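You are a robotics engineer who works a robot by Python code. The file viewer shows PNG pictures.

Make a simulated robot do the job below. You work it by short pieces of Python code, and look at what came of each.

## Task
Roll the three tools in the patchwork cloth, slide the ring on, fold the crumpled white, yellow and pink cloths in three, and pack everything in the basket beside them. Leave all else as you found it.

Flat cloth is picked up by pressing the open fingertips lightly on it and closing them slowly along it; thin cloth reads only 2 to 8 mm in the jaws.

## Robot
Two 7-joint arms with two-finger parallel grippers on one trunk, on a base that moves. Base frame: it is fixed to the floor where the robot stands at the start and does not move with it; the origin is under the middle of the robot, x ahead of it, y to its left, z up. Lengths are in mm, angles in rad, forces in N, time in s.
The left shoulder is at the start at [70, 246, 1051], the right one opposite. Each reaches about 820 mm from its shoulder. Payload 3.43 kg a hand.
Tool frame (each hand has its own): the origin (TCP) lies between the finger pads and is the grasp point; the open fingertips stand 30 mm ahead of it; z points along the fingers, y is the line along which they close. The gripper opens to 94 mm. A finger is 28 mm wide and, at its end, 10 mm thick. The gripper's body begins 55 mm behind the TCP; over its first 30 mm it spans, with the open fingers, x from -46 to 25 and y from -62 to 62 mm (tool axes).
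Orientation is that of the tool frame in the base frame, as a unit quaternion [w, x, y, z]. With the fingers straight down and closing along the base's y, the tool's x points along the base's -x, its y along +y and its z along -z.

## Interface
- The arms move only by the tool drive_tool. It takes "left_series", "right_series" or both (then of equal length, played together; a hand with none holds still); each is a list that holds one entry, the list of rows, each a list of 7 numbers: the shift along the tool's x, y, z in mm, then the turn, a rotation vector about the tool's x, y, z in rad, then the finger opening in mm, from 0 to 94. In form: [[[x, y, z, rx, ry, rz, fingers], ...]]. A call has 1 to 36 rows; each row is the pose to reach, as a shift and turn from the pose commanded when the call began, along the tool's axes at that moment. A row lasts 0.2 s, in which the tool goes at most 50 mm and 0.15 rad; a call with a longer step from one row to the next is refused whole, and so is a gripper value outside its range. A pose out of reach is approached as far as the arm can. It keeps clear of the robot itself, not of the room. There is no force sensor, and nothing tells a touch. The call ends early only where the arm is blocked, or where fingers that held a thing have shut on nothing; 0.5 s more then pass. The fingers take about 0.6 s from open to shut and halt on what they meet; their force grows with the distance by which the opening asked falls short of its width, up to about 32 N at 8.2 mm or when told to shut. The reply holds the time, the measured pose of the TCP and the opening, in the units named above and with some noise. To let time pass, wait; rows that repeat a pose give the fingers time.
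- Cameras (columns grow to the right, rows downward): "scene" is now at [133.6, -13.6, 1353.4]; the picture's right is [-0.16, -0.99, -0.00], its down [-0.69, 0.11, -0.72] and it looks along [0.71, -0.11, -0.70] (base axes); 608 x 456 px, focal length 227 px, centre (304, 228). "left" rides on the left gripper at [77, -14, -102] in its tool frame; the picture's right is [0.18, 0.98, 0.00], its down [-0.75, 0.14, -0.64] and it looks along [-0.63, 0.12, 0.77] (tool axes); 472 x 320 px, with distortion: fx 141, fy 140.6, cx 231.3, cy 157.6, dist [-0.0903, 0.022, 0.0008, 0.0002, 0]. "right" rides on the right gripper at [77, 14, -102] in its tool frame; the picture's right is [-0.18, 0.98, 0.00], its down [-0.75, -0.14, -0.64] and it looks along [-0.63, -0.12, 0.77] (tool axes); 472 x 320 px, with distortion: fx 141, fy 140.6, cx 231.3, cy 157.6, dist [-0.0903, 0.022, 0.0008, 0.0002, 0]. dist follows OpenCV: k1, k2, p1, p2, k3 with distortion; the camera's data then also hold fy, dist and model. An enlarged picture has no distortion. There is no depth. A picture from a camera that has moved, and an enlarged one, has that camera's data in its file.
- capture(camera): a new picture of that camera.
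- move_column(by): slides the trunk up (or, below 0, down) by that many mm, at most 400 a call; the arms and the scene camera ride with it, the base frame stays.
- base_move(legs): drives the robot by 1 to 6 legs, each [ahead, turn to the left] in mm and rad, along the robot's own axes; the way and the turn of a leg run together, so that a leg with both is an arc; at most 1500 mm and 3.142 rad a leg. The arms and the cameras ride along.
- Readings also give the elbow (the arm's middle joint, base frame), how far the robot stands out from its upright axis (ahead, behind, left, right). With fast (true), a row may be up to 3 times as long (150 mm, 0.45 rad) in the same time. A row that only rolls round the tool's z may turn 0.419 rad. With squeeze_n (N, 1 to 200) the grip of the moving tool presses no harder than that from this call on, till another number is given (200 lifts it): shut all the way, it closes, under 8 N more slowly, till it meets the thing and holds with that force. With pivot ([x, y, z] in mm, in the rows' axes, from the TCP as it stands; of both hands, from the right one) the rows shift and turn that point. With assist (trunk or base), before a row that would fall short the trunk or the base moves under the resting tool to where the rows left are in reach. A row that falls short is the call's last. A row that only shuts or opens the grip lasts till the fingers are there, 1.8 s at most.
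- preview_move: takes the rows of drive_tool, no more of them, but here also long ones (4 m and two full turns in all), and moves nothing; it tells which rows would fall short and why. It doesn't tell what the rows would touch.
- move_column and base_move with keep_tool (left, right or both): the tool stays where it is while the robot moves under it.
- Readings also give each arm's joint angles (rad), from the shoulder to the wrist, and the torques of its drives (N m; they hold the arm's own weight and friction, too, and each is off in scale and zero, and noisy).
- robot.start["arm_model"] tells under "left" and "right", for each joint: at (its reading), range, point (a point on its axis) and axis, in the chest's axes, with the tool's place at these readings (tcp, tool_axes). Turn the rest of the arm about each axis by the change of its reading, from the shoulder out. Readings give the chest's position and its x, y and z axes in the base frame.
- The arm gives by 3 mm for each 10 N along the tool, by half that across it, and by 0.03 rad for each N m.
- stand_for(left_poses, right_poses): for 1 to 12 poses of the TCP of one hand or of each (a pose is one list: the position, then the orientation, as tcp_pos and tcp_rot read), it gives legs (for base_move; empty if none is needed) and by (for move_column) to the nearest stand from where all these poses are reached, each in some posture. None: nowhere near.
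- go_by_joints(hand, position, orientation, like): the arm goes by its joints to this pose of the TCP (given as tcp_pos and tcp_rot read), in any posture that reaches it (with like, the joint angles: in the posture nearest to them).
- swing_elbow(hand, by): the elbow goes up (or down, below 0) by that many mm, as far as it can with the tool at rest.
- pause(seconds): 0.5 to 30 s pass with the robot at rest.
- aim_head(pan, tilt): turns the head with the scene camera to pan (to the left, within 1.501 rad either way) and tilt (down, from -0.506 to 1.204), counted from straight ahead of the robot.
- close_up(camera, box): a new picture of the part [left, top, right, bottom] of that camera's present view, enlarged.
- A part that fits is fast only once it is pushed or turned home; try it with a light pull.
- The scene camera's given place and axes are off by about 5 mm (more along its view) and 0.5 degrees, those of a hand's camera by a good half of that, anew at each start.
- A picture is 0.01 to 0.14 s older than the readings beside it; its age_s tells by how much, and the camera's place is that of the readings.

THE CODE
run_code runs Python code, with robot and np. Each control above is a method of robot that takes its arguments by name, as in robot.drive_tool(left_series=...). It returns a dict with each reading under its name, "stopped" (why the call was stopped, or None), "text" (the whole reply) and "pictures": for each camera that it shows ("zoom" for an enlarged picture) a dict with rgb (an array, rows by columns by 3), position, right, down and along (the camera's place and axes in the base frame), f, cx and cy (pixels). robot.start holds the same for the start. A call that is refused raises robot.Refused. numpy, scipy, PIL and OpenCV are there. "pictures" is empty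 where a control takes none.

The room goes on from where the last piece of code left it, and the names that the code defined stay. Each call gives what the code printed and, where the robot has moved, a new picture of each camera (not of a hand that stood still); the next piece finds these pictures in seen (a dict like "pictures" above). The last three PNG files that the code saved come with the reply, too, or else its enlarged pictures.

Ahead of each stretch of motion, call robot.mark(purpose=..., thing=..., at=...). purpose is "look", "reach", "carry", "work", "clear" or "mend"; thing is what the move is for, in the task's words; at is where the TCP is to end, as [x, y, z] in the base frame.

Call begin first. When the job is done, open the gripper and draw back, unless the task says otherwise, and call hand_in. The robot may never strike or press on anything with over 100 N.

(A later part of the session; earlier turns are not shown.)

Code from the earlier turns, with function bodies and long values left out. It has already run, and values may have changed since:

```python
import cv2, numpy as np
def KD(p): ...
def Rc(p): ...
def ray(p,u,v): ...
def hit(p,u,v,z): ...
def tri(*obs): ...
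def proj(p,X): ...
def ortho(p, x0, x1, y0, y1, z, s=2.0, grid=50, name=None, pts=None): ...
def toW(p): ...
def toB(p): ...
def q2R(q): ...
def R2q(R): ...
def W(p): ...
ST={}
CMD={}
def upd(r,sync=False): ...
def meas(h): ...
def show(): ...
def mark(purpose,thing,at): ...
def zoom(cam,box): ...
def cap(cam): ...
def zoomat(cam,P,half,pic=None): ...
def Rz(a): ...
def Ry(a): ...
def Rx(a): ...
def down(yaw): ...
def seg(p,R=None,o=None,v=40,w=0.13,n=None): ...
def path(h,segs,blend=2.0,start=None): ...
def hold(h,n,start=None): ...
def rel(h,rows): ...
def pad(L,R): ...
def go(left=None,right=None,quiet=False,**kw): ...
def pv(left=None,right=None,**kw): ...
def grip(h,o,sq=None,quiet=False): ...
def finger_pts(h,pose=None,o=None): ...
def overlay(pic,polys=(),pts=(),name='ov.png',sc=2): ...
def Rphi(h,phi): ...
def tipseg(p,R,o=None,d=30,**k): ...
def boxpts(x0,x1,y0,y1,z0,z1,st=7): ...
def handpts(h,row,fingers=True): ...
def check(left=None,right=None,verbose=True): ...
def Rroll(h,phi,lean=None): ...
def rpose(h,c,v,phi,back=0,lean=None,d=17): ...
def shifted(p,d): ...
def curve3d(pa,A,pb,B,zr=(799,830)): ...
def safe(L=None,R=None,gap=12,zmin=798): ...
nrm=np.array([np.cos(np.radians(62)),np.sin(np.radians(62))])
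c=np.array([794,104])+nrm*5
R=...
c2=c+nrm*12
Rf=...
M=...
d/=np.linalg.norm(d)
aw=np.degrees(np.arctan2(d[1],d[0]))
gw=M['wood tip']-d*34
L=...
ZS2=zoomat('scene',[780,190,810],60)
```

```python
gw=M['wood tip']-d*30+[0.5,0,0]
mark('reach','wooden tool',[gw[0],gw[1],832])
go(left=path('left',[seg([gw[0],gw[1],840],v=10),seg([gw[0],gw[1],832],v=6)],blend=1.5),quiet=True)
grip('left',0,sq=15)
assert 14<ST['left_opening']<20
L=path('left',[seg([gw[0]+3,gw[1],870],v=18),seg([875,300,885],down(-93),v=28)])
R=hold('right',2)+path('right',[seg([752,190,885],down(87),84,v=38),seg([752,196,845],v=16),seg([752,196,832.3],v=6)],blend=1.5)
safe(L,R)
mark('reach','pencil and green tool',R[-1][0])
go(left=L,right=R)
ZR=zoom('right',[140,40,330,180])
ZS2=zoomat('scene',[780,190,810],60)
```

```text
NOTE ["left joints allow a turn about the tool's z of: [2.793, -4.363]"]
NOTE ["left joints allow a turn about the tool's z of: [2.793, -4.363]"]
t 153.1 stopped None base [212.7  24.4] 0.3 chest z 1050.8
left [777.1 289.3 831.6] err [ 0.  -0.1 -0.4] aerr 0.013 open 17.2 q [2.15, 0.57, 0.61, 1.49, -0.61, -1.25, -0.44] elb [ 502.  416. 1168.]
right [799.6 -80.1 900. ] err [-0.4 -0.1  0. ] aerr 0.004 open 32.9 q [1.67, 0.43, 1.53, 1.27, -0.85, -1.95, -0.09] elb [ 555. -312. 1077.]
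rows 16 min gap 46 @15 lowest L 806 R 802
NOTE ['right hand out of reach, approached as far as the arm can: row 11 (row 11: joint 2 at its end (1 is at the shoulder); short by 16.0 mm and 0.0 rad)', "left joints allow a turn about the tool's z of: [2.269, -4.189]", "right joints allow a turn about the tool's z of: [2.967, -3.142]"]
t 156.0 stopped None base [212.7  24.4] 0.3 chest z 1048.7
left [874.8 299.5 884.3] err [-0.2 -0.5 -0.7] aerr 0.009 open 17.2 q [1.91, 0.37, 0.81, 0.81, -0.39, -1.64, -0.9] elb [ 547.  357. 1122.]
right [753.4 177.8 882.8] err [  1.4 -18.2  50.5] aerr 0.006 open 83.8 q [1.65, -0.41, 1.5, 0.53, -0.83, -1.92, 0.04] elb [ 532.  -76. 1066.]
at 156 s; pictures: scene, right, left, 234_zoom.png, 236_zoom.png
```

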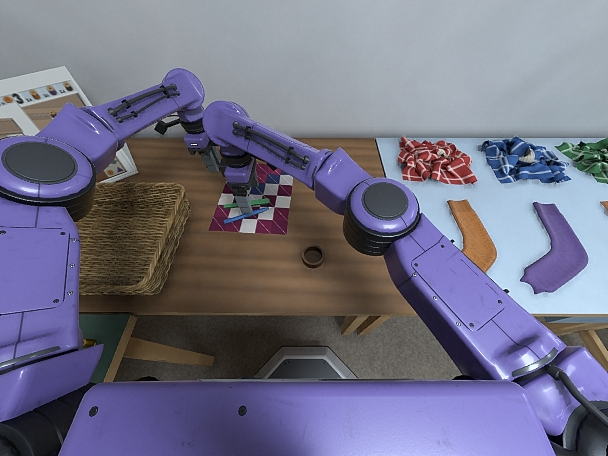

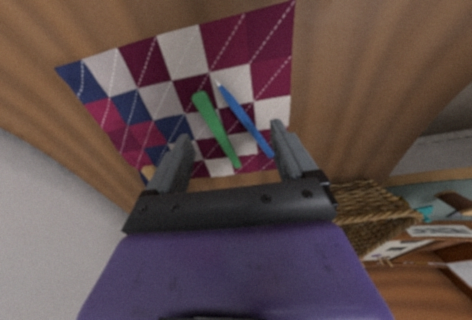

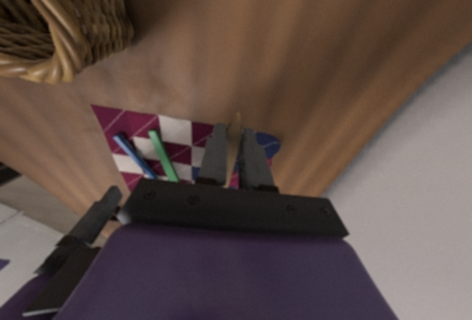

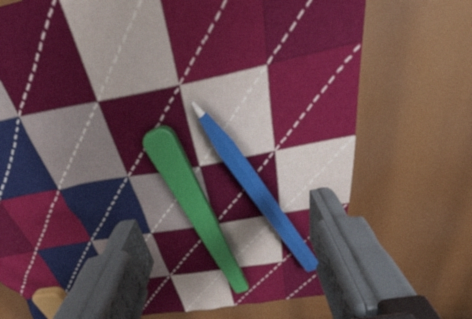

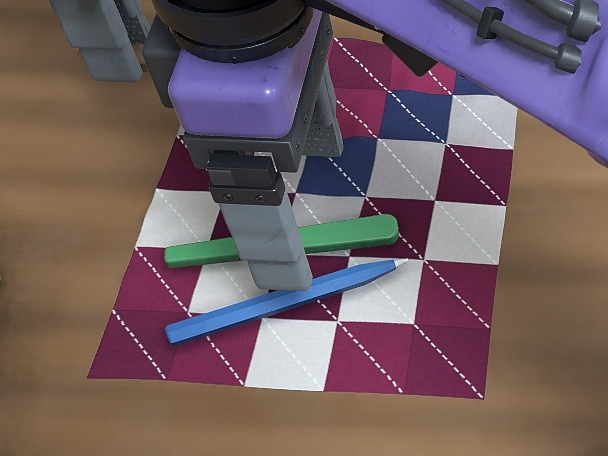

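```python
src=open('lib2.py').read().replace("if r['stopped']:","if r['stopped'] or 'out of reach' in r['text']:")
exec(src); open('lib2.py','w').write(src)
mark('reach','pencil and green tool',meas('right')[0])
r=robot.base_move(legs=[[55,0]],keep_tool='both'); upd(r,True); print(r['text'][-200:]); show()
def pvok(L=None,R=None):
    L,R=pad(L,R); n=len(L or R); k=int(np.ceil(n/36)); a={}
    for h,rows in (('left',L),('right',R)):
        if rows: a[h+'_series']=rel(h,rows[::-1][::k][::-1])
    t=robot.preview_move(**a)['text']
    assert t.strip().startswith('every row is in reach'),t
def run(L=None,R=None,gap=12,zmin=796,**kw):
    safe(L,R,gap,zmin); pvok(L,R); return go(left=L,right=R,**kw)
```

```text
tands out: [670.0, 270.0, 460.0, 310.0]
chest position: [263.6, -36.4, 1051.3]
chest axes: [[0.9739, -0.2269, -0.0002], [0.2269, 0.9739, -0.0002], [0.0002, 0.0001, 1.0]]
head pan, tilt: [0.002, 0.979]
t 158.3 stopped None base [265.   26.5] 0.7 chest z 1051.3
left [875.  300.6 884.3] err [0. 0. 0.] aerr 0.000 open 17.2 q [2.09, 0.54, 0.73, 1.24, -0.5, -1.48, -0.8] elb [ 567.  406. 1162.]
right [753.6 179.  883.1] err [0. 0. 0.] aerr 0.000 open 83.8 q [1.66, -0.22, 1.53, 1.0, -0.86, -1.9, 0.31] elb [ 611. -125. 1073.]
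at 158 s; pictures: scene
```

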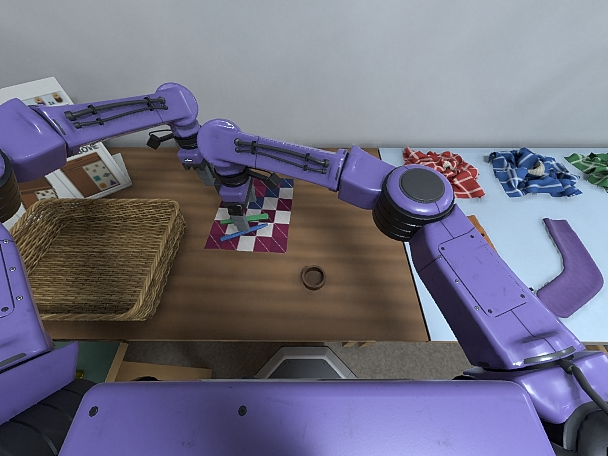

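```python
ZS2=zoomat('scene',[780,190,810],60)
print(hit(ZS2,*proj(ZS2,[668,77,801])[0],801))
CMD['right'][2]=84
mark('reach','pencil and green tool',[752,196,832.5])
run(R=path('right',[seg([752,196,848],down(87),v=16)],blend=1.2))
assert np.linalg.norm(meas('right')[0]-CMD['right'][0])<2.5
run(R=path('right',[seg([752,196,832.5],v=8)],blend=1.2))
ZR=zoom('right',[140,40,330,180])
ZS2=zoomat('scene',[760,190,810],60)
```

```text
[667.9  77.  801. ]
rows 4 min gap 47 @3 lowest L 854 R 818
NOTE ["right joints allow a turn about the tool's z of: [2.967, -3.316]"]
t 159.9 stopped None base [265.   26.5] 0.7 chest z 1051.3
left [875.  300.5 884.2] err [ 0.  -0.1 -0.1] aerr 0.000 open 17.2 q [2.09, 0.54, 0.73, 1.24, -0.5, -1.48, -0.8] elb [ 567.  406. 1162.]
right [751.9 195.8 847.4] err [-0.1 -0.2 -0.6] aerr 0.006 open 83.8 q [1.6, -0.3, 1.48, 0.9, -0.91, -1.83, 0.25] elb [ 603. -104. 1056.]
rows 4 min gap 47 @0 lowest L 854 R 802
NOTE ["right joints allow a turn about the tool's z of: [2.967, -3.316]"]
t 161.1 stopped None base [265.   26.5] 0.7 chest z 1051.3
left [875.1 300.4 884.2] err [ 0.  -0.2 -0.1] aerr 0.000 open 17.2 q [2.09, 0.54, 0.73, 1.24, -0.5, -1.48, -0.8] elb [ 567.  406. 1162.]
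right [752.3 195.6 832.3] err [ 0.3 -0.4 -0.2] aerr 0.007 open 83.8 q [1.57, -0.3, 1.46, 0.89, -0.93, -1.8, 0.23] elb [ 603. -103. 1049.]
at 161 s; pictures: scene, right, 241_zoom.png, 246_zoom.png, 248_zoom.png
```

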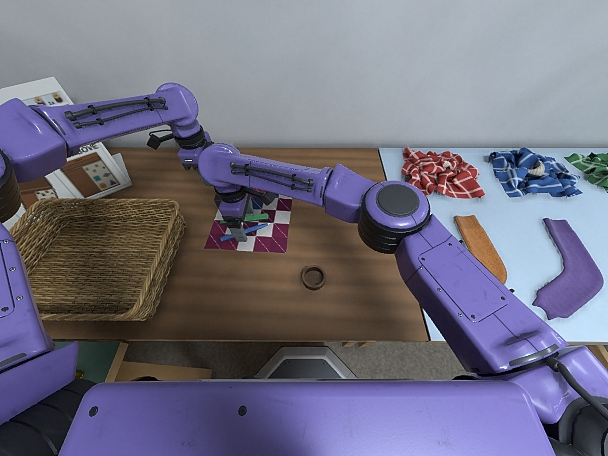

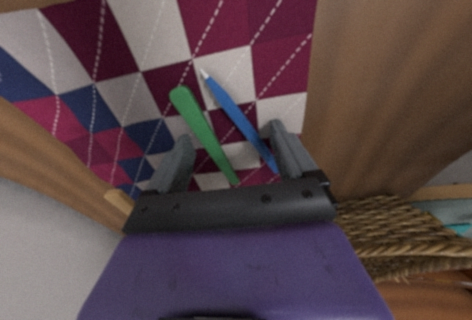

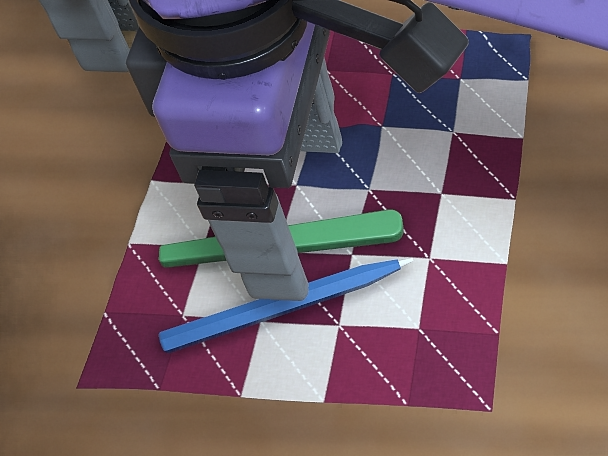

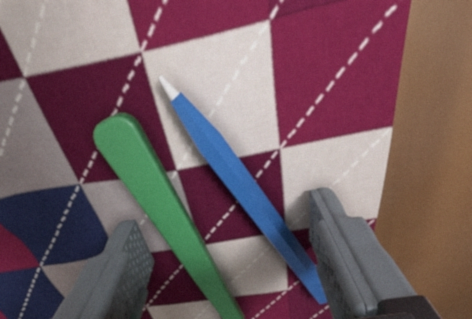

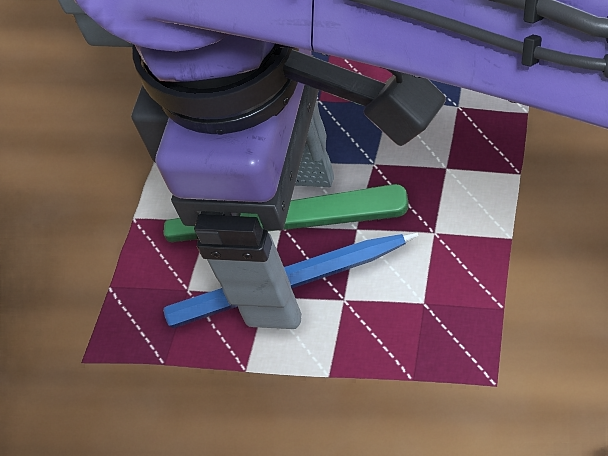

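```python
mark('work','pencil and green tool',[757,184,833])
R=path('right',[seg([758,196,832.7],o=26,n=7),seg(None,n=2),seg([757.3,184,833.5],v=6)],blend=1.2)
run(R=R,squeeze_n=8)
ZR=zoom('right',[140,40,330,180])
ZS2=zoomat('scene',[760,190,810],60)
```

```text
rows 13 min gap 44 @8 lowest L 854 R 803
NOTE ["right joints allow a turn about the tool's z of: [2.967, -3.316]"]
t 166.7 stopped None base [265.   26.5] 0.7 chest z 1051.2
left [875.  300.4 884.2] err [-0.1 -0.2 -0.1] aerr 0.000 open 17.2 q [2.09, 0.54, 0.73, 1.24, -0.5, -1.48, -0.8] elb [ 567.  406. 1162.]
right [757.3 184.4 833.7] err [-0.   0.4  0.2] aerr 0.004 open 28.6 q [1.57, -0.26, 1.48, 0.93, -0.94, -1.81, 0.24] elb [ 607. -114. 1048.]
at 167 s; pictures: scene, right, 252_zoom.png, 254_zoom.png
```

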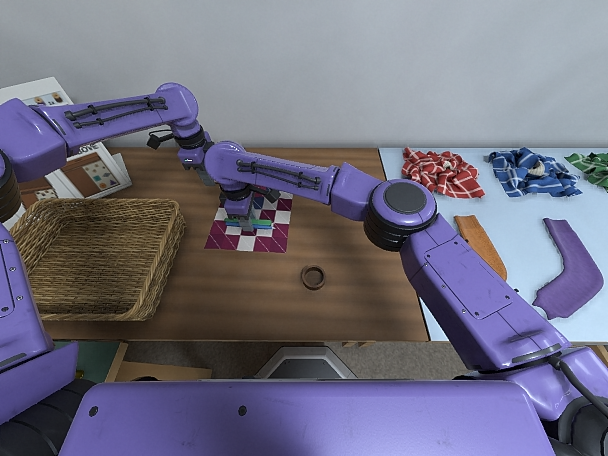

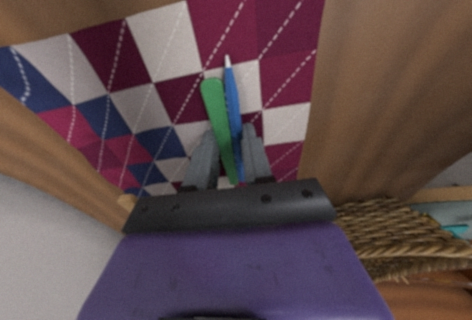

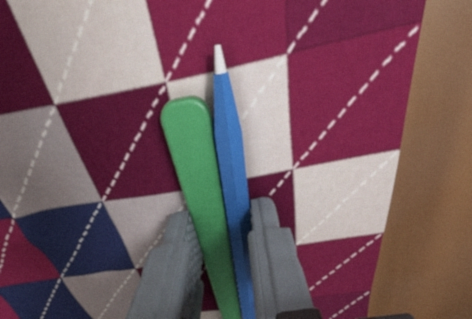

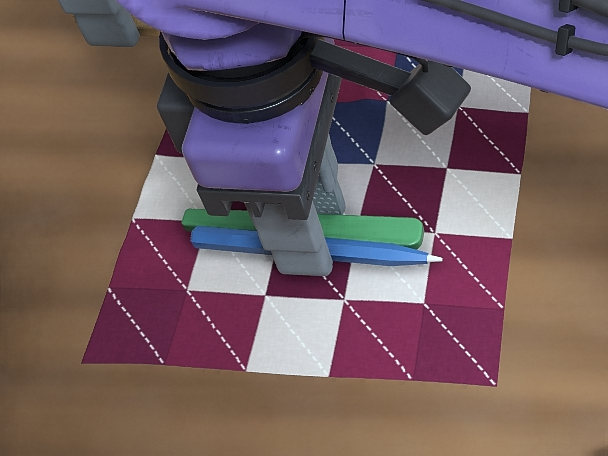

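```python
g0=hit(ZS2,185,215,810); g1=hit(ZS2,422,228,810); print(g0,g1,hit(ZS2,193,233,811),hit(ZS2,441,260,808),hit(ZS2,82,362,801),hit(ZS2,496,385,801))
dg=(g0-g1)/np.linalg.norm(g0-g1); ag=np.degrees(np.arctan2(dg[1],dg[0])); pw=g1+dg*((221-g1[1])/dg[1])+[2.5,0,0]; print(ag,pw)
R=path('right',[seg([757.3,184,832.8],o=40,n=2),seg(None,n=1),seg([755,182,868],v=18),seg([672,75,875],o=32,v=30)],blend=1.5)
L=hold('left',6)+path('left',[seg([pw[0]+5,pw[1]+5,872],down(ag-180),v=24),seg([pw[0],pw[1],852],v=12),seg([pw[0],pw[1],843.3],v=5)],blend=1.5)
mark('carry','wooden tool',L[-1][0])
run(L,R)
ZL=zoom('left',[170,70,310,185])
ZS2=zoomat('scene',[740,190,810],60)
```

```text
[769.  257.7 810. ] [761.  122.8 810. ] [755.9 250.3 811. ] [740.8 110.7 808. ] [679.2 296.6 801. ] [667.2  76.9 801. ]
86.61580273481927 [769.3 221.  810. ]
rows 17 min gap 54 @2 lowest L 813 R 803
NOTE ["left joints allow a turn about the tool's z of: [2.793, -4.189]", "right joints allow a turn about the tool's z of: [3.316, -4.189]"]
t 170.4 stopped None base [265.   26.5] 0.7 chest z 1051.8
left [769.1 221.1 843.5] err [-0.2  0.1  0.2] aerr 0.005 open 17.2 q [2.25, 0.56, 0.66, 1.78, -0.71, -1.21, -0.51] elb [ 545.  414. 1193.]
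right [672.2  75.  875.4] err [ 0.2 -0.   0.4] aerr 0.005 open 33.8 q [1.71, 0.23, 1.48, 1.75, -0.89, -1.79, 0.55] elb [ 622. -257. 1090.]
at 170 s; pictures: scene, right, left, 258_zoom.png, 260_zoom.png
```

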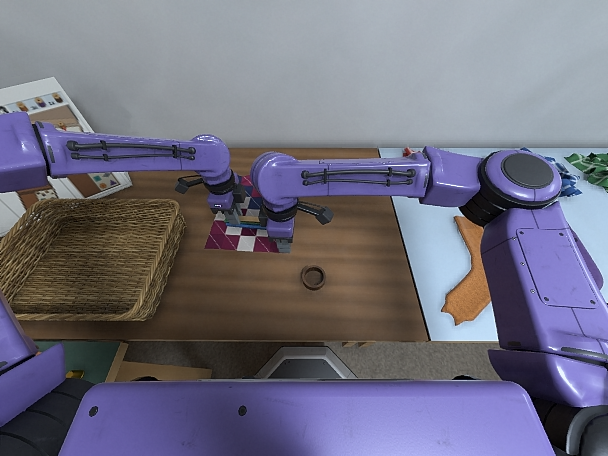

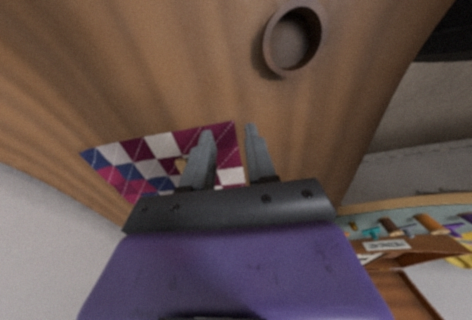

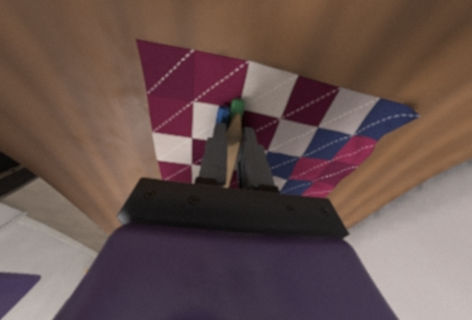

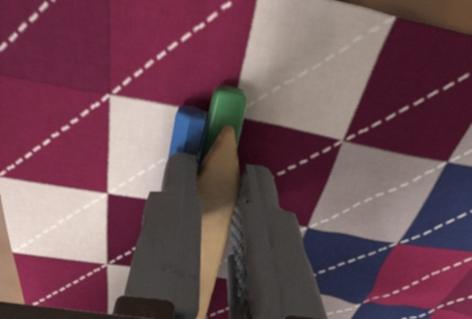

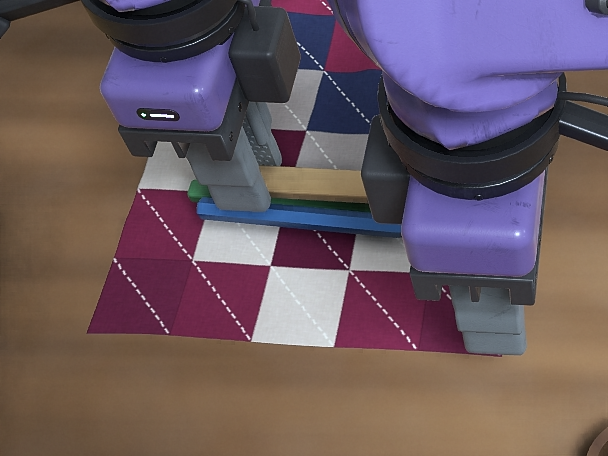

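```python
AN=-3.1; O0=np.array([673.2,186.7,0.])
def cl(a,b,z,O=None,an=None):
    return (O0 if O is None else O)+Rz(AN if an is None else an)@np.array([a,b,z],float)
def Rcl(h,phi=0,an=None): return Rz(AN if an is None else an)@Rphi(h,phi)
p=CMD['left'][0]
L=path('left',[seg(p+[0,0,-0.3],o=27,n=2),seg(None,n=1),seg(p+[0,0,35],v=18),seg(cl(8,78,875),Rcl('left'),32,v=30),seg(cl(8,78,848),v=16)],blend=1.5)
R=hold('right',3)+path('right',[seg(cl(8,-78,865),Rcl('right'),32,v=10),seg(cl(8,-78,848),v=6)],blend=1.5)
mark('reach','patchwork cloth',L[-1][0])
run(L,R,quiet=True)
r=robot.base_move(legs=[[0,0.17]],keep_tool='both'); upd(r,True); show()
CMD['left'][2]=32;CMD['right'][2]=32
r=robot.aim_head(pan=0.08,tilt=0.98); upd(r)
ZS2=zoomat('scene',[740,190,810],60)
```

```text
rows 12 min gap 33 @7 lowest L 813 R 818
NOTE ["left joints allow a turn about the tool's z of: [2.793, -4.712]", "right joints allow a turn about the tool's z of: [3.142, -4.014]"]
t 175.8 stopped None base [266.7  25.7] 10.2 chest z 1052.0
left [684.9 264.1 848.3] err [0. 0. 0.] aerr 0.000 open 31.3 q [2.31, 0.57, 0.69, 1.97, -0.78, -1.19, -0.49] elb [ 465.  456. 1205.]
right [676.6 108.9 848.1] err [0. 0. 0.] aerr 0.000 open 33.8 q [1.68, 0.35, 1.43, 1.81, -0.97, -1.74, 0.65] elb [ 666. -225. 1078.]
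at 177 s; pictures: scene, right, left, 267_zoom.png
```

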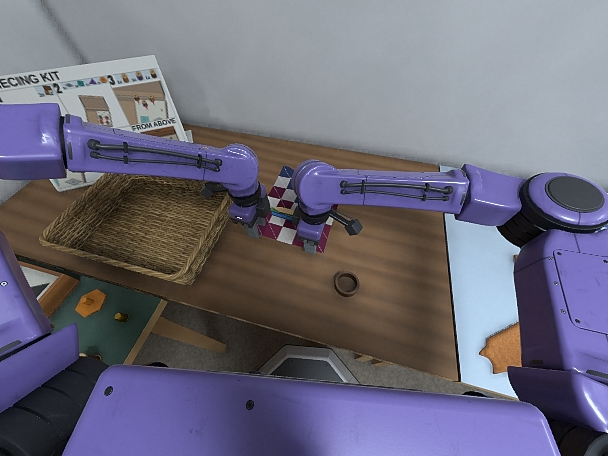

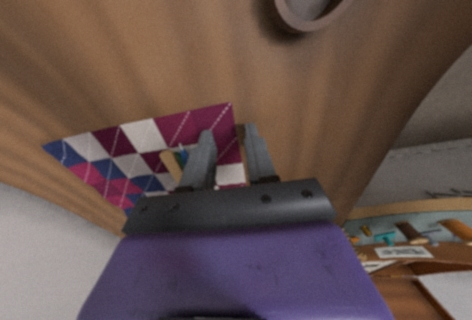

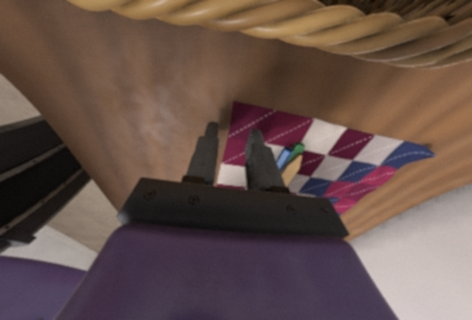

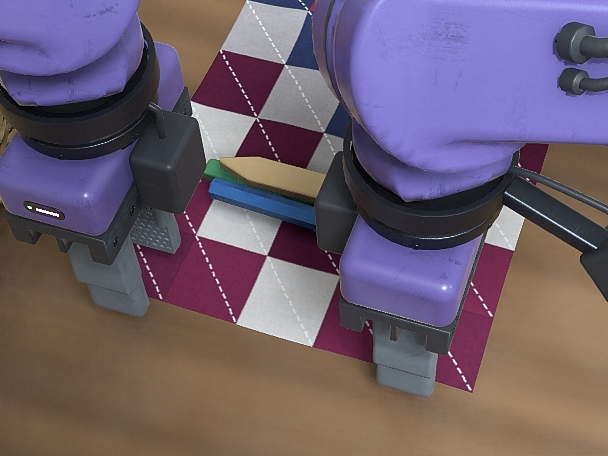

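```python
print(hit(ZS2,473,392,801),hit(ZS2,237,323,801),cl(0,-110,801),cl(0,22,801))
mark('reach','patchwork cloth',cl(8,-78,829.3))
B={'left':78,'right':-78}
run(*[path(h,[seg(cl(8,B[h],836),Rcl(h),32,v=10),seg(cl(8,B[h],829.3),v=5)],blend=1.3) for h in B])
mark('work','patchwork cloth',cl(20,-78,829.3))
run(*[path(h,[seg(cl(20,B[h],829.5),o=0,n=6),seg(None,n=1)],blend=1) for h in B],squeeze_n=20)
ZS2=zoomat('scene',[740,190,810],60)
ZR=zoom('right',[170,70,310,175]);ZL=zoom('left',[170,70,310,175])
```

```text
[667.4  75.2 801. ] [675.8 207.9 801. ] [667.3  76.9 801. ] [674.4 208.7 801. ]
rows 4 min gap 43 @0 lowest L 799 R 799
NOTE ["left joints allow a turn about the tool's z of: [2.793, -4.189]", "right joints allow a turn about the tool's z of: [3.316, -4.189]"]
t 177.9 stopped None base [266.7  25.7] 10.2 chest z 1052.1
left [685.2 264.  831. ] err [-0.2 -0.2  1.7] aerr 0.002 open 31.3 q [2.27, 0.56, 0.68, 1.97, -0.82, -1.14, -0.49] elb [ 473.  454. 1199.]
right [677.  108.1 830. ] err [-0.  -0.3  0.7] aerr 0.005 open 33.8 q [1.65, 0.35, 1.4, 1.81, -1.01, -1.7, 0.64] elb [ 667. -224. 1070.]
rows 8 min gap 44 @0 lowest L 799 R 799
NOTE ["left joints allow a turn about the tool's z of: [2.793, -4.189]", "right joints allow a turn about the tool's z of: [3.316, -4.014]"]
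t 179.9 stopped None base [266.7  25.7] 10.2 chest z 1052.0
left [697.4 263.5 831. ] err [-0.  -0.   1.5] aerr 0.002 open 1.8 q [2.25, 0.54, 0.69, 1.92, -0.8, -1.15, -0.52] elb [ 479.  449. 1196.]
right [688.9 107.4 830. ] err [-0.1 -0.4  0.5] aerr 0.005 open 1.8 q [1.65, 0.34, 1.4, 1.77, -1.0, -1.7, 0.6] elb [ 667. -224. 1069.]
at 180 s; pictures: scene, right, left, 274_zoom.png, 275_zoom.png, 276_zoom.png
```

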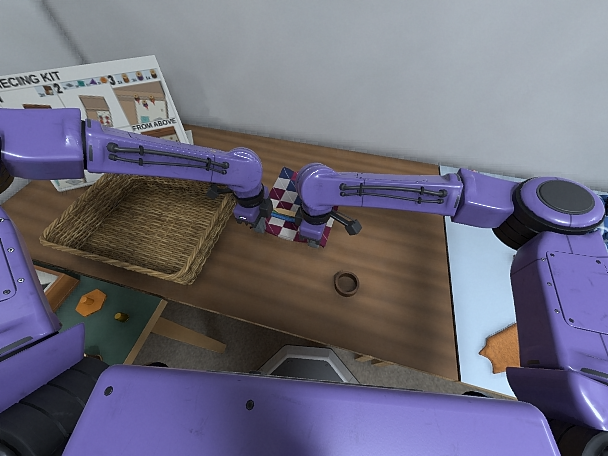

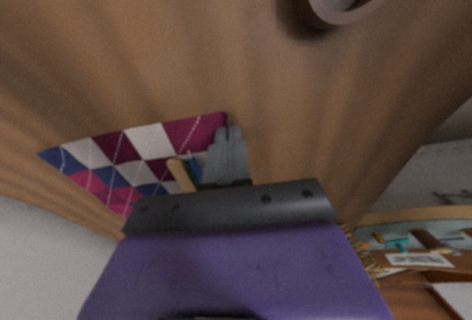

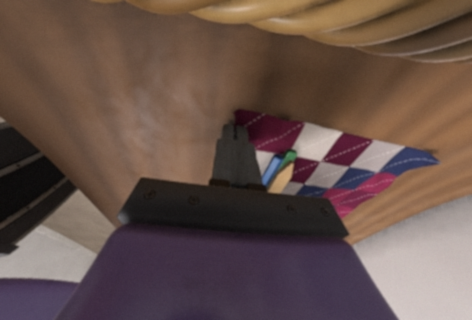

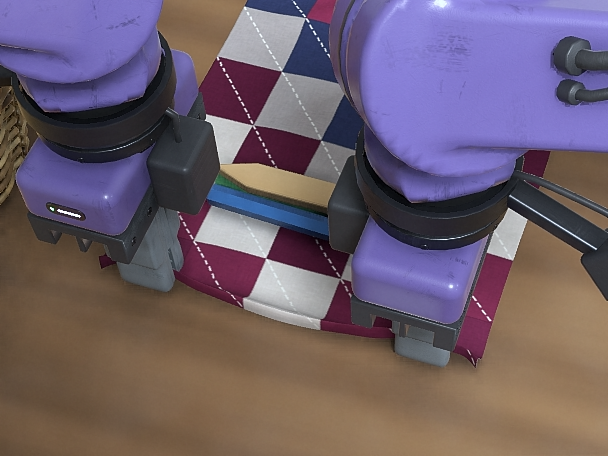

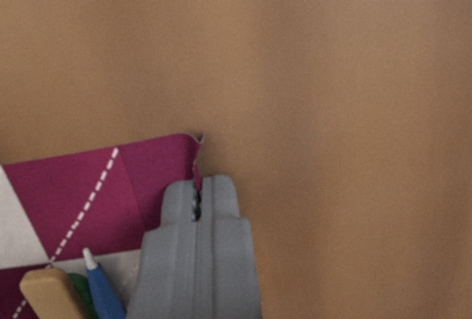

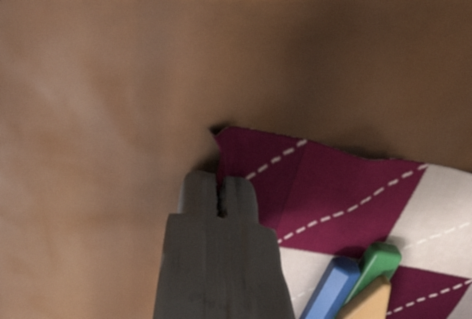

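```python
O1=cl(-92,-14,0)
mark('work','patchwork cloth',cl(20,-78,833,O1))
run(*[path(h,[seg(cl(18,B[h],833),v=4),seg(cl(20,B[h],833,O1),v=13)],blend=2.5) for h in B])
ZS2=zoomat('scene',[680,180,810],60)
ZR=zoom('right',[110,90,280,200]);ZL=zoom('left',[200,90,370,200])
```

```text
rows 11 min gap 44 @1 lowest L 800 R 800
NOTE ["left joints allow a turn about the tool's z of: [2.967, -4.538]", "right joints allow a turn about the tool's z of: [3.142, -4.363]"]
t 182.5 stopped None base [266.7  25.7] 10.2 chest z 1050.4
left [604.8 254.4 832.8] err [ 0.1 -0.1 -0.2] aerr 0.003 open 1.8 q [2.43, 0.64, 0.6, 2.28, -0.92, -1.07, -0.33] elb [ 435.  470. 1218.]
right [596.6  98.8 833.2] err [0.3 0.1 0.2] aerr 0.005 open 1.8 q [1.7, 0.35, 1.39, 2.05, -1.02, -1.67, 0.86] elb [ 666. -225. 1081.]
at 183 s; pictures: scene, right, left, 281_zoom.png, 282_zoom.png, 283_zoom.png
```

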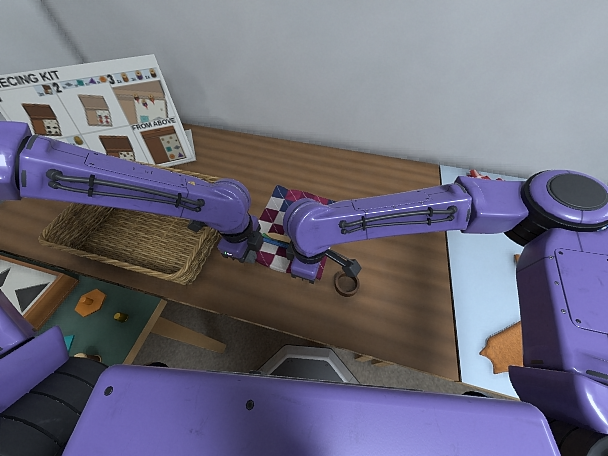

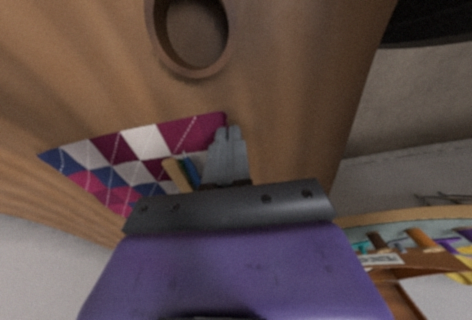

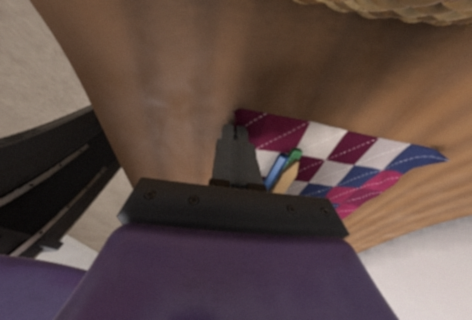

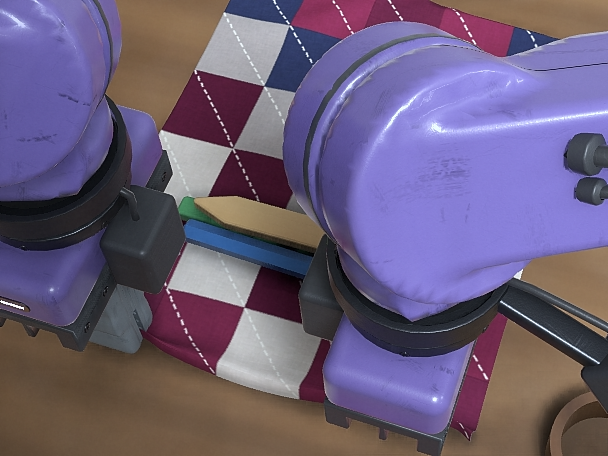

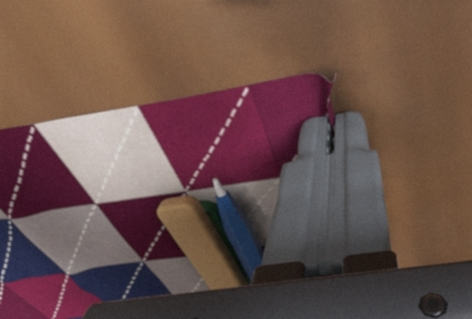

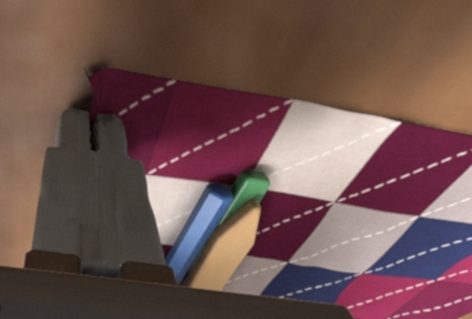

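```python
def loc(P,O=None,an=None): return Rz(-(AN if an is None else an))@(np.array(P,float)-(O1 if O is None else O))
print('pen',loc(hit(ZS2,250,246,812)),'wood far',loc(hit(ZS2,270,207,815)),'wood near',loc(hit(ZS2,262,232,815)),'far edge',loc(hit(ZS2,470,12,801)))
ap=loc(hit(ZS2,250,246,812))[0]; af=loc(hit(ZS2,270,207,815))[0]
print(ap,af)
Lf=ap-20-11-3   # free length above the pencil's side, with a little slack
arc=[(ap-48,826,-2),(ap-30,807+Lf*0.85,-8),(ap-5,807+Lf+1,-14),(ap+20,841,-20),(af+4,825,-22),(af+13,812,-16)]
rows=[path(h,[tipseg(cl(a,B[h],z,O1),Rcl(h,ph),v=13) for a,z,ph in arc],blend=1.5) for h in B]
mark('work','patchwork cloth',rows[1][-1][0])
run(*rows)
ZS2=zoomat('scene',[680,180,810],60)
ZR=zoom('right',[160,65,310,167]);ZL=zoom('left',[160,65,310,167])
```

```text
pen [ 78.5  29.2 812. ] wood far [102.6  27.1 815. ] wood near [ 86.8  25.4 815. ] far edge [281.2 -34.6 801. ]
78.46182233281128 102.62599981782269
rows 13 min gap 44 @6 lowest L 807 R 807
NOTE ["left joints allow a turn about the tool's z of: [3.491, -3.316]", "right joints allow a turn about the tool's z of: [3.491, -4.014]"]
t 185.7 stopped None base [266.7  25.7] 10.2 chest z 1048.1
left [708.5 248.6 840.8] err [-0.1 -0.3 -0. ] aerr 0.001 open 1.8 q [2.15, 0.38, 0.74, 1.63, -0.37, -1.5, -0.59] elb [ 514.  410. 1181.]
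right [700.4  92.7 841.5] err [ 0.3 -0.4  0.7] aerr 0.005 open 1.8 q [1.61, 0.38, 1.45, 1.6, -0.68, -1.82, 0.44] elb [ 667. -233. 1057.]
at 186 s; pictures: scene, right, left, 288_zoom.png, 289_zoom.png, 290_zoom.png
```

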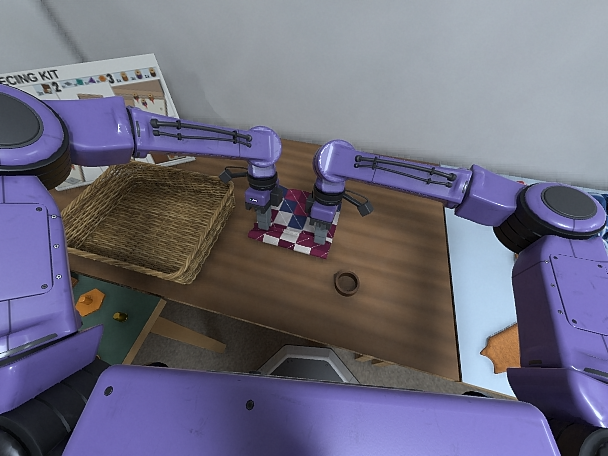

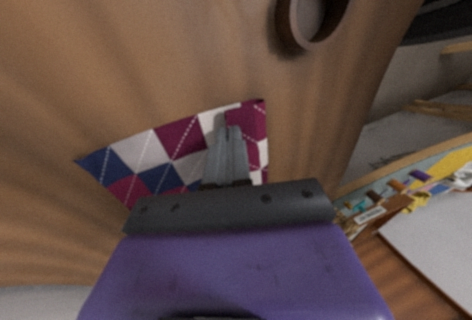

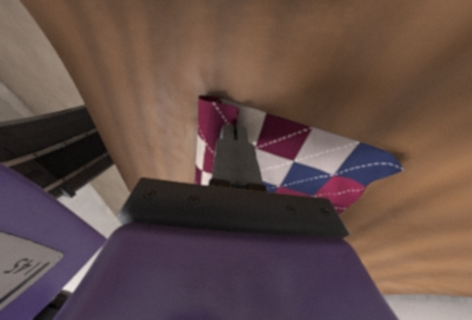

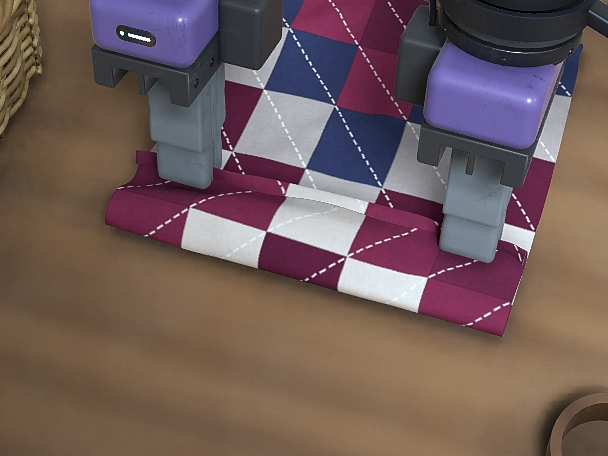

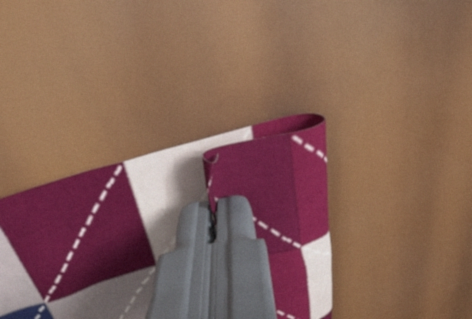

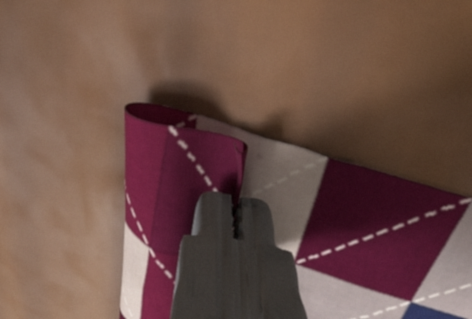

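```python
rows=[path(h,[tipseg(cl(af+19,B[h],811,O1),Rcl(h,-14),o=16,n=2),seg(None,n=1),tipseg(cl(af+26,B[h],832,O1),Rcl(h,-10),o=24,v=12),tipseg(cl(240,B[h],842,O1),Rcl(h,0),o=34,v=28),tipseg(cl(272,B[h],826,O1),Rcl(h,0),v=16)],blend=1.5) for h in B]
mark('reach','patchwork cloth',rows[1][-1][0])
run(*rows)
ZS2=zoomat('scene',[750,180,810],62)
ZR=zoom('right',[160,65,330,180]);ZL=zoom('left',[140,65,310,180])
```

```text
rows 13 min gap 44 @4 lowest L 807 R 807
NOTE ["left joints allow a turn about the tool's z of: [2.443, -4.189]", "right joints allow a turn about the tool's z of: [3.665, -3.316]"]
t 189.0 stopped None base [266.7  25.7] 10.2 chest z 1053.6
left [856.  240.3 856.2] err [-0.4 -0.6  0.2] aerr 0.003 open 33.4 q [1.96, 0.17, 0.81, 1.07, -0.46, -1.44, -0.77] elb [ 556.  358. 1143.]
right [847.9  84.4 856. ] err [-0.  -0.7  0. ] aerr 0.002 open 33.4 q [1.59, 0.26, 1.52, 1.18, -0.94, -1.86, 0.17] elb [ 668. -199. 1058.]
at 189 s; pictures: scene, right, left, 295_zoom.png, 296_zoom.png, 297_zoom.png
```

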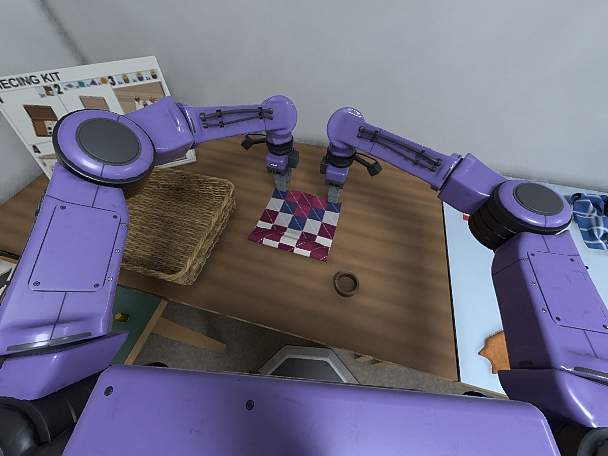

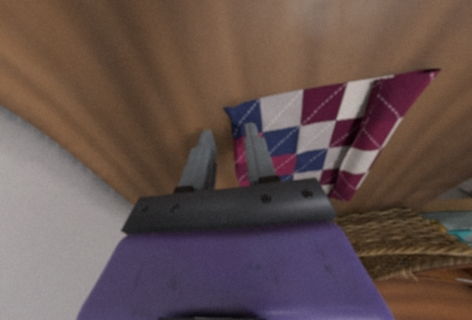

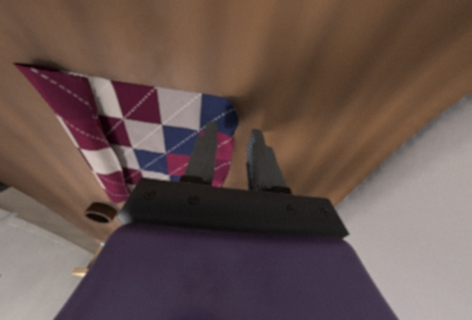

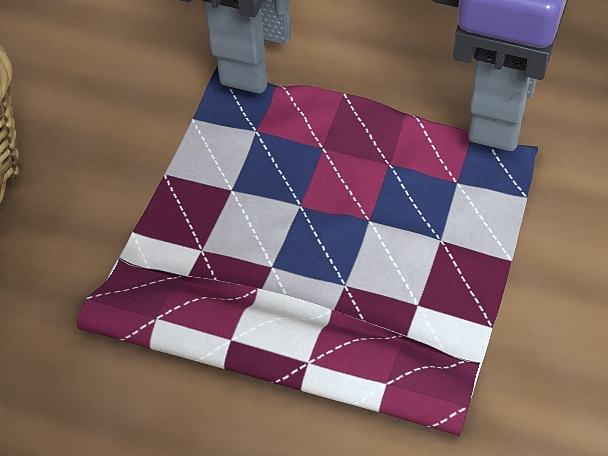

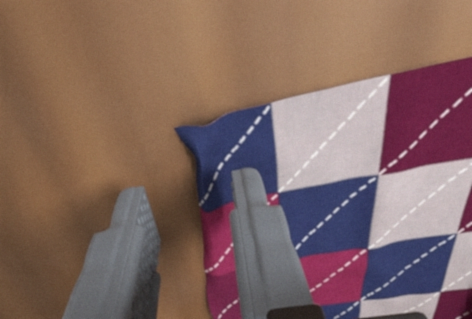

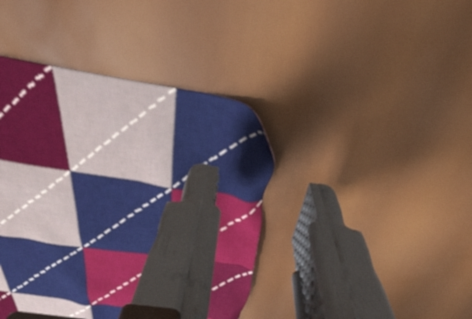

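```python
for n,a,z in [('near l',(79,328),806),('near r',(461,436),806),('near m',(275,383),806),('flap edge l',(119,259),812),('flap edge m',(295,296),812),('flap edge r',(480,362),812),('line3 l',(166,178),801),('line3 r',(512,260),801),('line1 l',(195,121),801),('line1 r',(528,196),801),('far l',(287,86),806),('far m',(375,103),806),('far r',(537,147),806)]: print(n,loc(hit(ZS2,*a,z)))
print('R edge',loc(hit(ZR,200,207,804)),'L edge',loc(hit(ZL,263,200,804)))
print('R line1',loc(hit(ZR,278,192,801)),'L line1',loc(hit(ZL,171,188,801)))
```

```text
near l [ 67.1 108.6 806. ]
near r [  68.8 -110.9  806. ]
near m [ 68.2  -7.3 806. ]
flap edge l [113.2 104.2 812. ]
flap edge m [120.5  -0.4 812. ]
flap edge r [ 111.4 -109.7  812. ]
line3 l [183.8 107.  801. ]
line3 r [ 189.7 -110.2  801. ]
line1 l [232.5 107.8 801. ]
line1 r [ 238.8 -108.5  801. ]
far l [274.8  60.2 806. ]
far m [278.2   1.5 806. ]
far r [ 274.2 -105.5  806. ]
R edge [274.1 -61.7 804. ] L edge [278.2  65.5 804. ]
R line1 [235.7 -61.2 801. ] L line1 [233.7  62.2 801. ]
at 189 s; pictures: none, as the robot has not moved
```

```python
mark('reach','patchwork cloth',cl(271,-78,829.3,O1))
run(*[path(h,[seg(cl(271,B[h],837,O1),Rcl(h),34,v=12),seg(cl(271,B[h],829.3,O1),v=5)],blend=1.3) for h in B],quiet=True)
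mark('work','patchwork cloth',cl(259,-78,829.3,O1))
run(*[path(h,[seg(cl(259,B[h],829.4,O1),o=0,n=6),seg(None,n=1)],blend=1) for h in B],squeeze_n=20)
ZR=zoom('right',[170,70,310,175]);ZL=zoom('left',[170,70,310,175])
```

```text
rows 5 min gap 44 @2 lowest L 799 R 799
NOTE ["left joints allow a turn about the tool's z of: [2.443, -4.363]", "right joints allow a turn about the tool's z of: [3.665, -3.316]"]
rows 8 min gap 44 @6 lowest L 799 R 799
NOTE ["left joints allow a turn about the tool's z of: [2.443, -4.363]", "right joints allow a turn about the tool's z of: [3.665, -3.316]"]
t 192.6 stopped None base [266.7  25.7] 10.2 chest z 1052.5
left [843.9 241.  831. ] err [ 0.4 -0.6  1.6] aerr 0.002 open 1.8 q [1.94, 0.2, 0.81, 1.15, -0.52, -1.37, -0.75] elb [ 555.  367. 1137.]
right [834.6  85.3 830.1] err [-0.3 -0.5  0.7] aerr 0.002 open 1.8 q [1.57, 0.28, 1.48, 1.24, -0.99, -1.79, 0.18] elb [ 668. -205. 1049.]
at 193 s; pictures: scene, right, left, 303_zoom.png, 304_zoom.png
```

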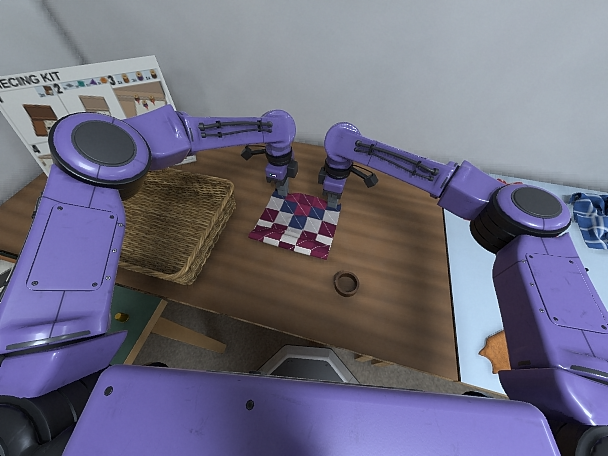

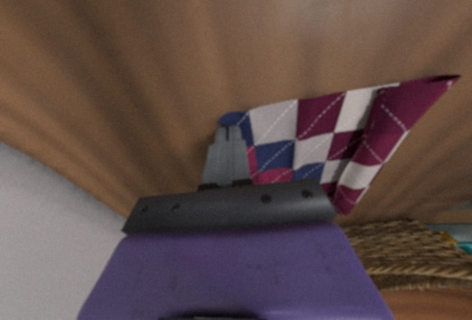

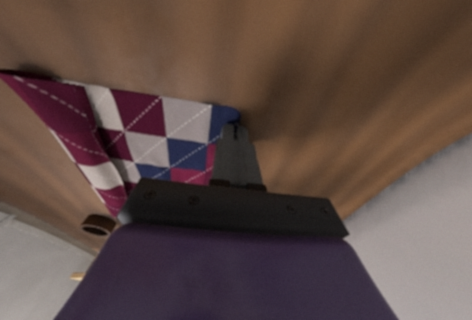

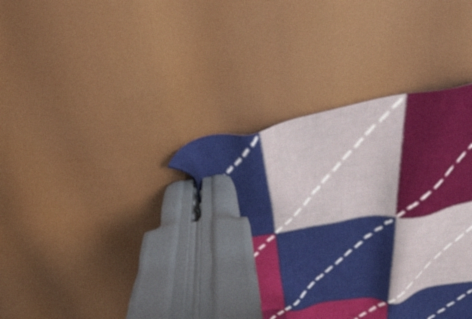

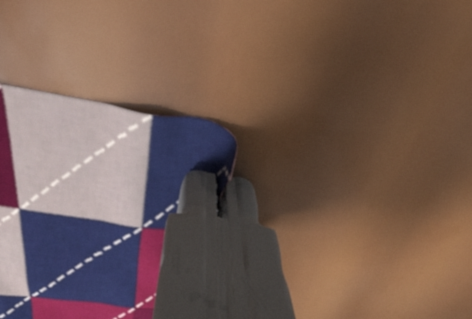

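```python
arc=[(248,835,2),(205,890,6),(135,925,10),(70,922,10),(20,880,6),(-6,835,0)]
rows=[path(h,[tipseg(cl(a,B[h],z,O1),Rcl(h,ph),v=24) for a,z,ph in arc],blend=2) for h in B]
mark('work','patchwork cloth',rows[1][-1][0])
run(*rows)
ZS2=zoomat('scene',[650,180,810],62)
ZR=zoom('right',[120,65,300,190]);ZL=zoom('left',[170,65,350,190])
```

```text
rows 18 min gap 44 @17 lowest L 805 R 805
NOTE ["left joints allow a turn about the tool's z of: [2.967, -4.538]", "right joints allow a turn about the tool's z of: [3.316, -4.538]"]
t 196.8 stopped None base [266.7  25.7] 10.2 chest z 1052.2
left [578.7 255.7 865.2] err [-0.1 -0.2  0.2] aerr 0.000 open 1.8 q [2.58, 0.69, 0.58, 2.38, -0.83, -1.12, -0.33] elb [ 402.  476. 1237.]
right [569.8 100.3 864.9] err [-0.5  0.2 -0.1] aerr 0.006 open 1.8 q [1.79, 0.32, 1.42, 2.12, -0.93, -1.67, 0.94] elb [ 662. -217. 1110.]
at 197 s; pictures: scene, right, left, 309_zoom.png, 310_zoom.png, 311_zoom.png
```

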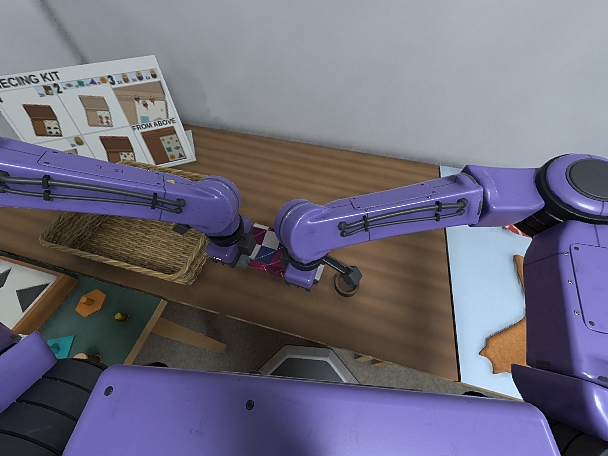

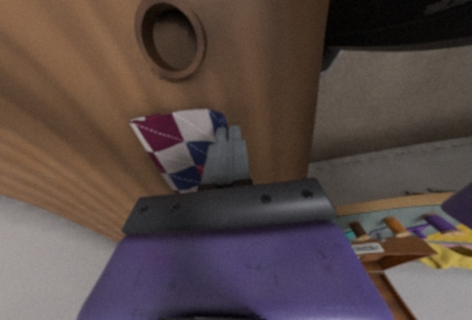

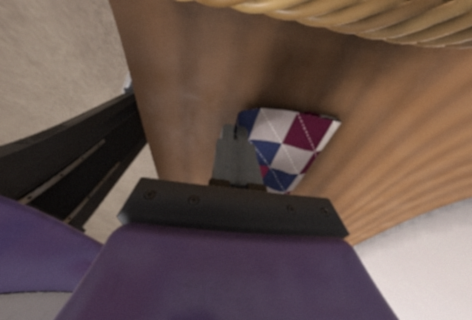

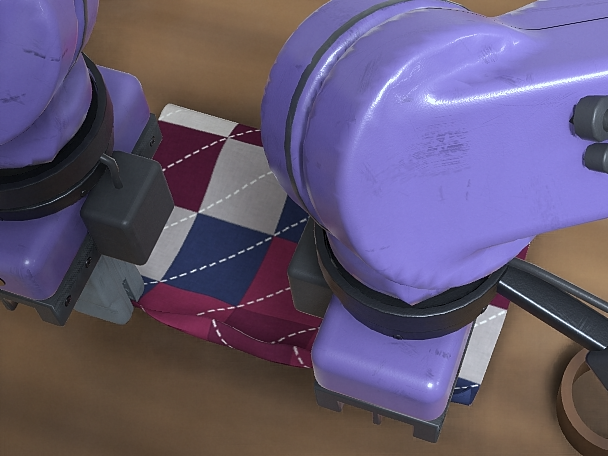

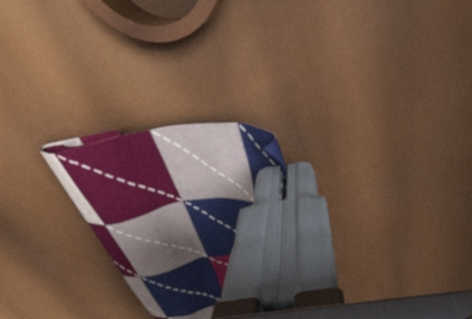

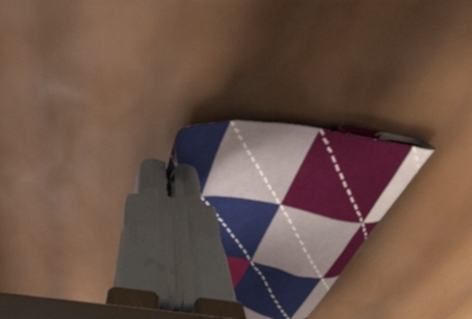

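```python
print(loc(hit(ZS2,165,104,810)),loc(hit(ZS2,258,130,810)),loc(hit(ZR,41,148,808)),loc(hit(ZL,433,150,808)),loc(hit(ZR,128,277,812)),loc(hit(ZL,345,265,812)))
print('line3',loc(tri((ZS2,228,138),(ZL,362,223))[0]),'line2',loc(tri((ZS2,197,214),(ZL,283,205))[0]))
```

```text
[120.4 112.8 810. ] [120.1  54.6 810. ] [ 118.7 -106.9  808. ] [130.5 107.9 808. ] [119.1 -14.9 812. ] [126.6  27.2 812. ]
line3 [107.   66.1 820.3] line2 [ 62.   65.3 812.8]
at 197 s; pictures: none, as the robot has not moved
```

```python
rows=[path(h,[tipseg(cl(-25,B[h],810,O1),Rcl(h,-6),v=9)],blend=1.5) for h in B]
mark('work','patchwork cloth',rows[1][-1][0])
run(*rows)
ZS2=zoomat('scene',[650,180,810],62)
ZR=zoom('right',[120,65,300,190]);ZL=zoom('left',[170,65,350,190])
```

```text
rows 5 min gap 44 @1 lowest L 809 R 809
NOTE ["left joints allow a turn about the tool's z of: [2.967, -4.363]", "right joints allow a turn about the tool's z of: [3.316, -4.538]"]
t 198.4 stopped None base [266.7  25.7] 10.2 chest z 1051.4
left [563.4 256.6 839.6] err [ 0.4 -0.2 -0.2] aerr 0.005 open 1.8 q [2.51, 0.65, 0.56, 2.36, -0.8, -1.12, -0.35] elb [ 421.  470. 1229.]
right [554.8 100.5 839.9] err [ 0.2 -0.5  0.1] aerr 0.005 open 1.8 q [1.7, 0.33, 1.41, 2.1, -0.94, -1.63, 0.89] elb [ 666. -220. 1083.]
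at 198 s; pictures: scene, right, left, 316_zoom.png, 317_zoom.png, 318_zoom.png
```

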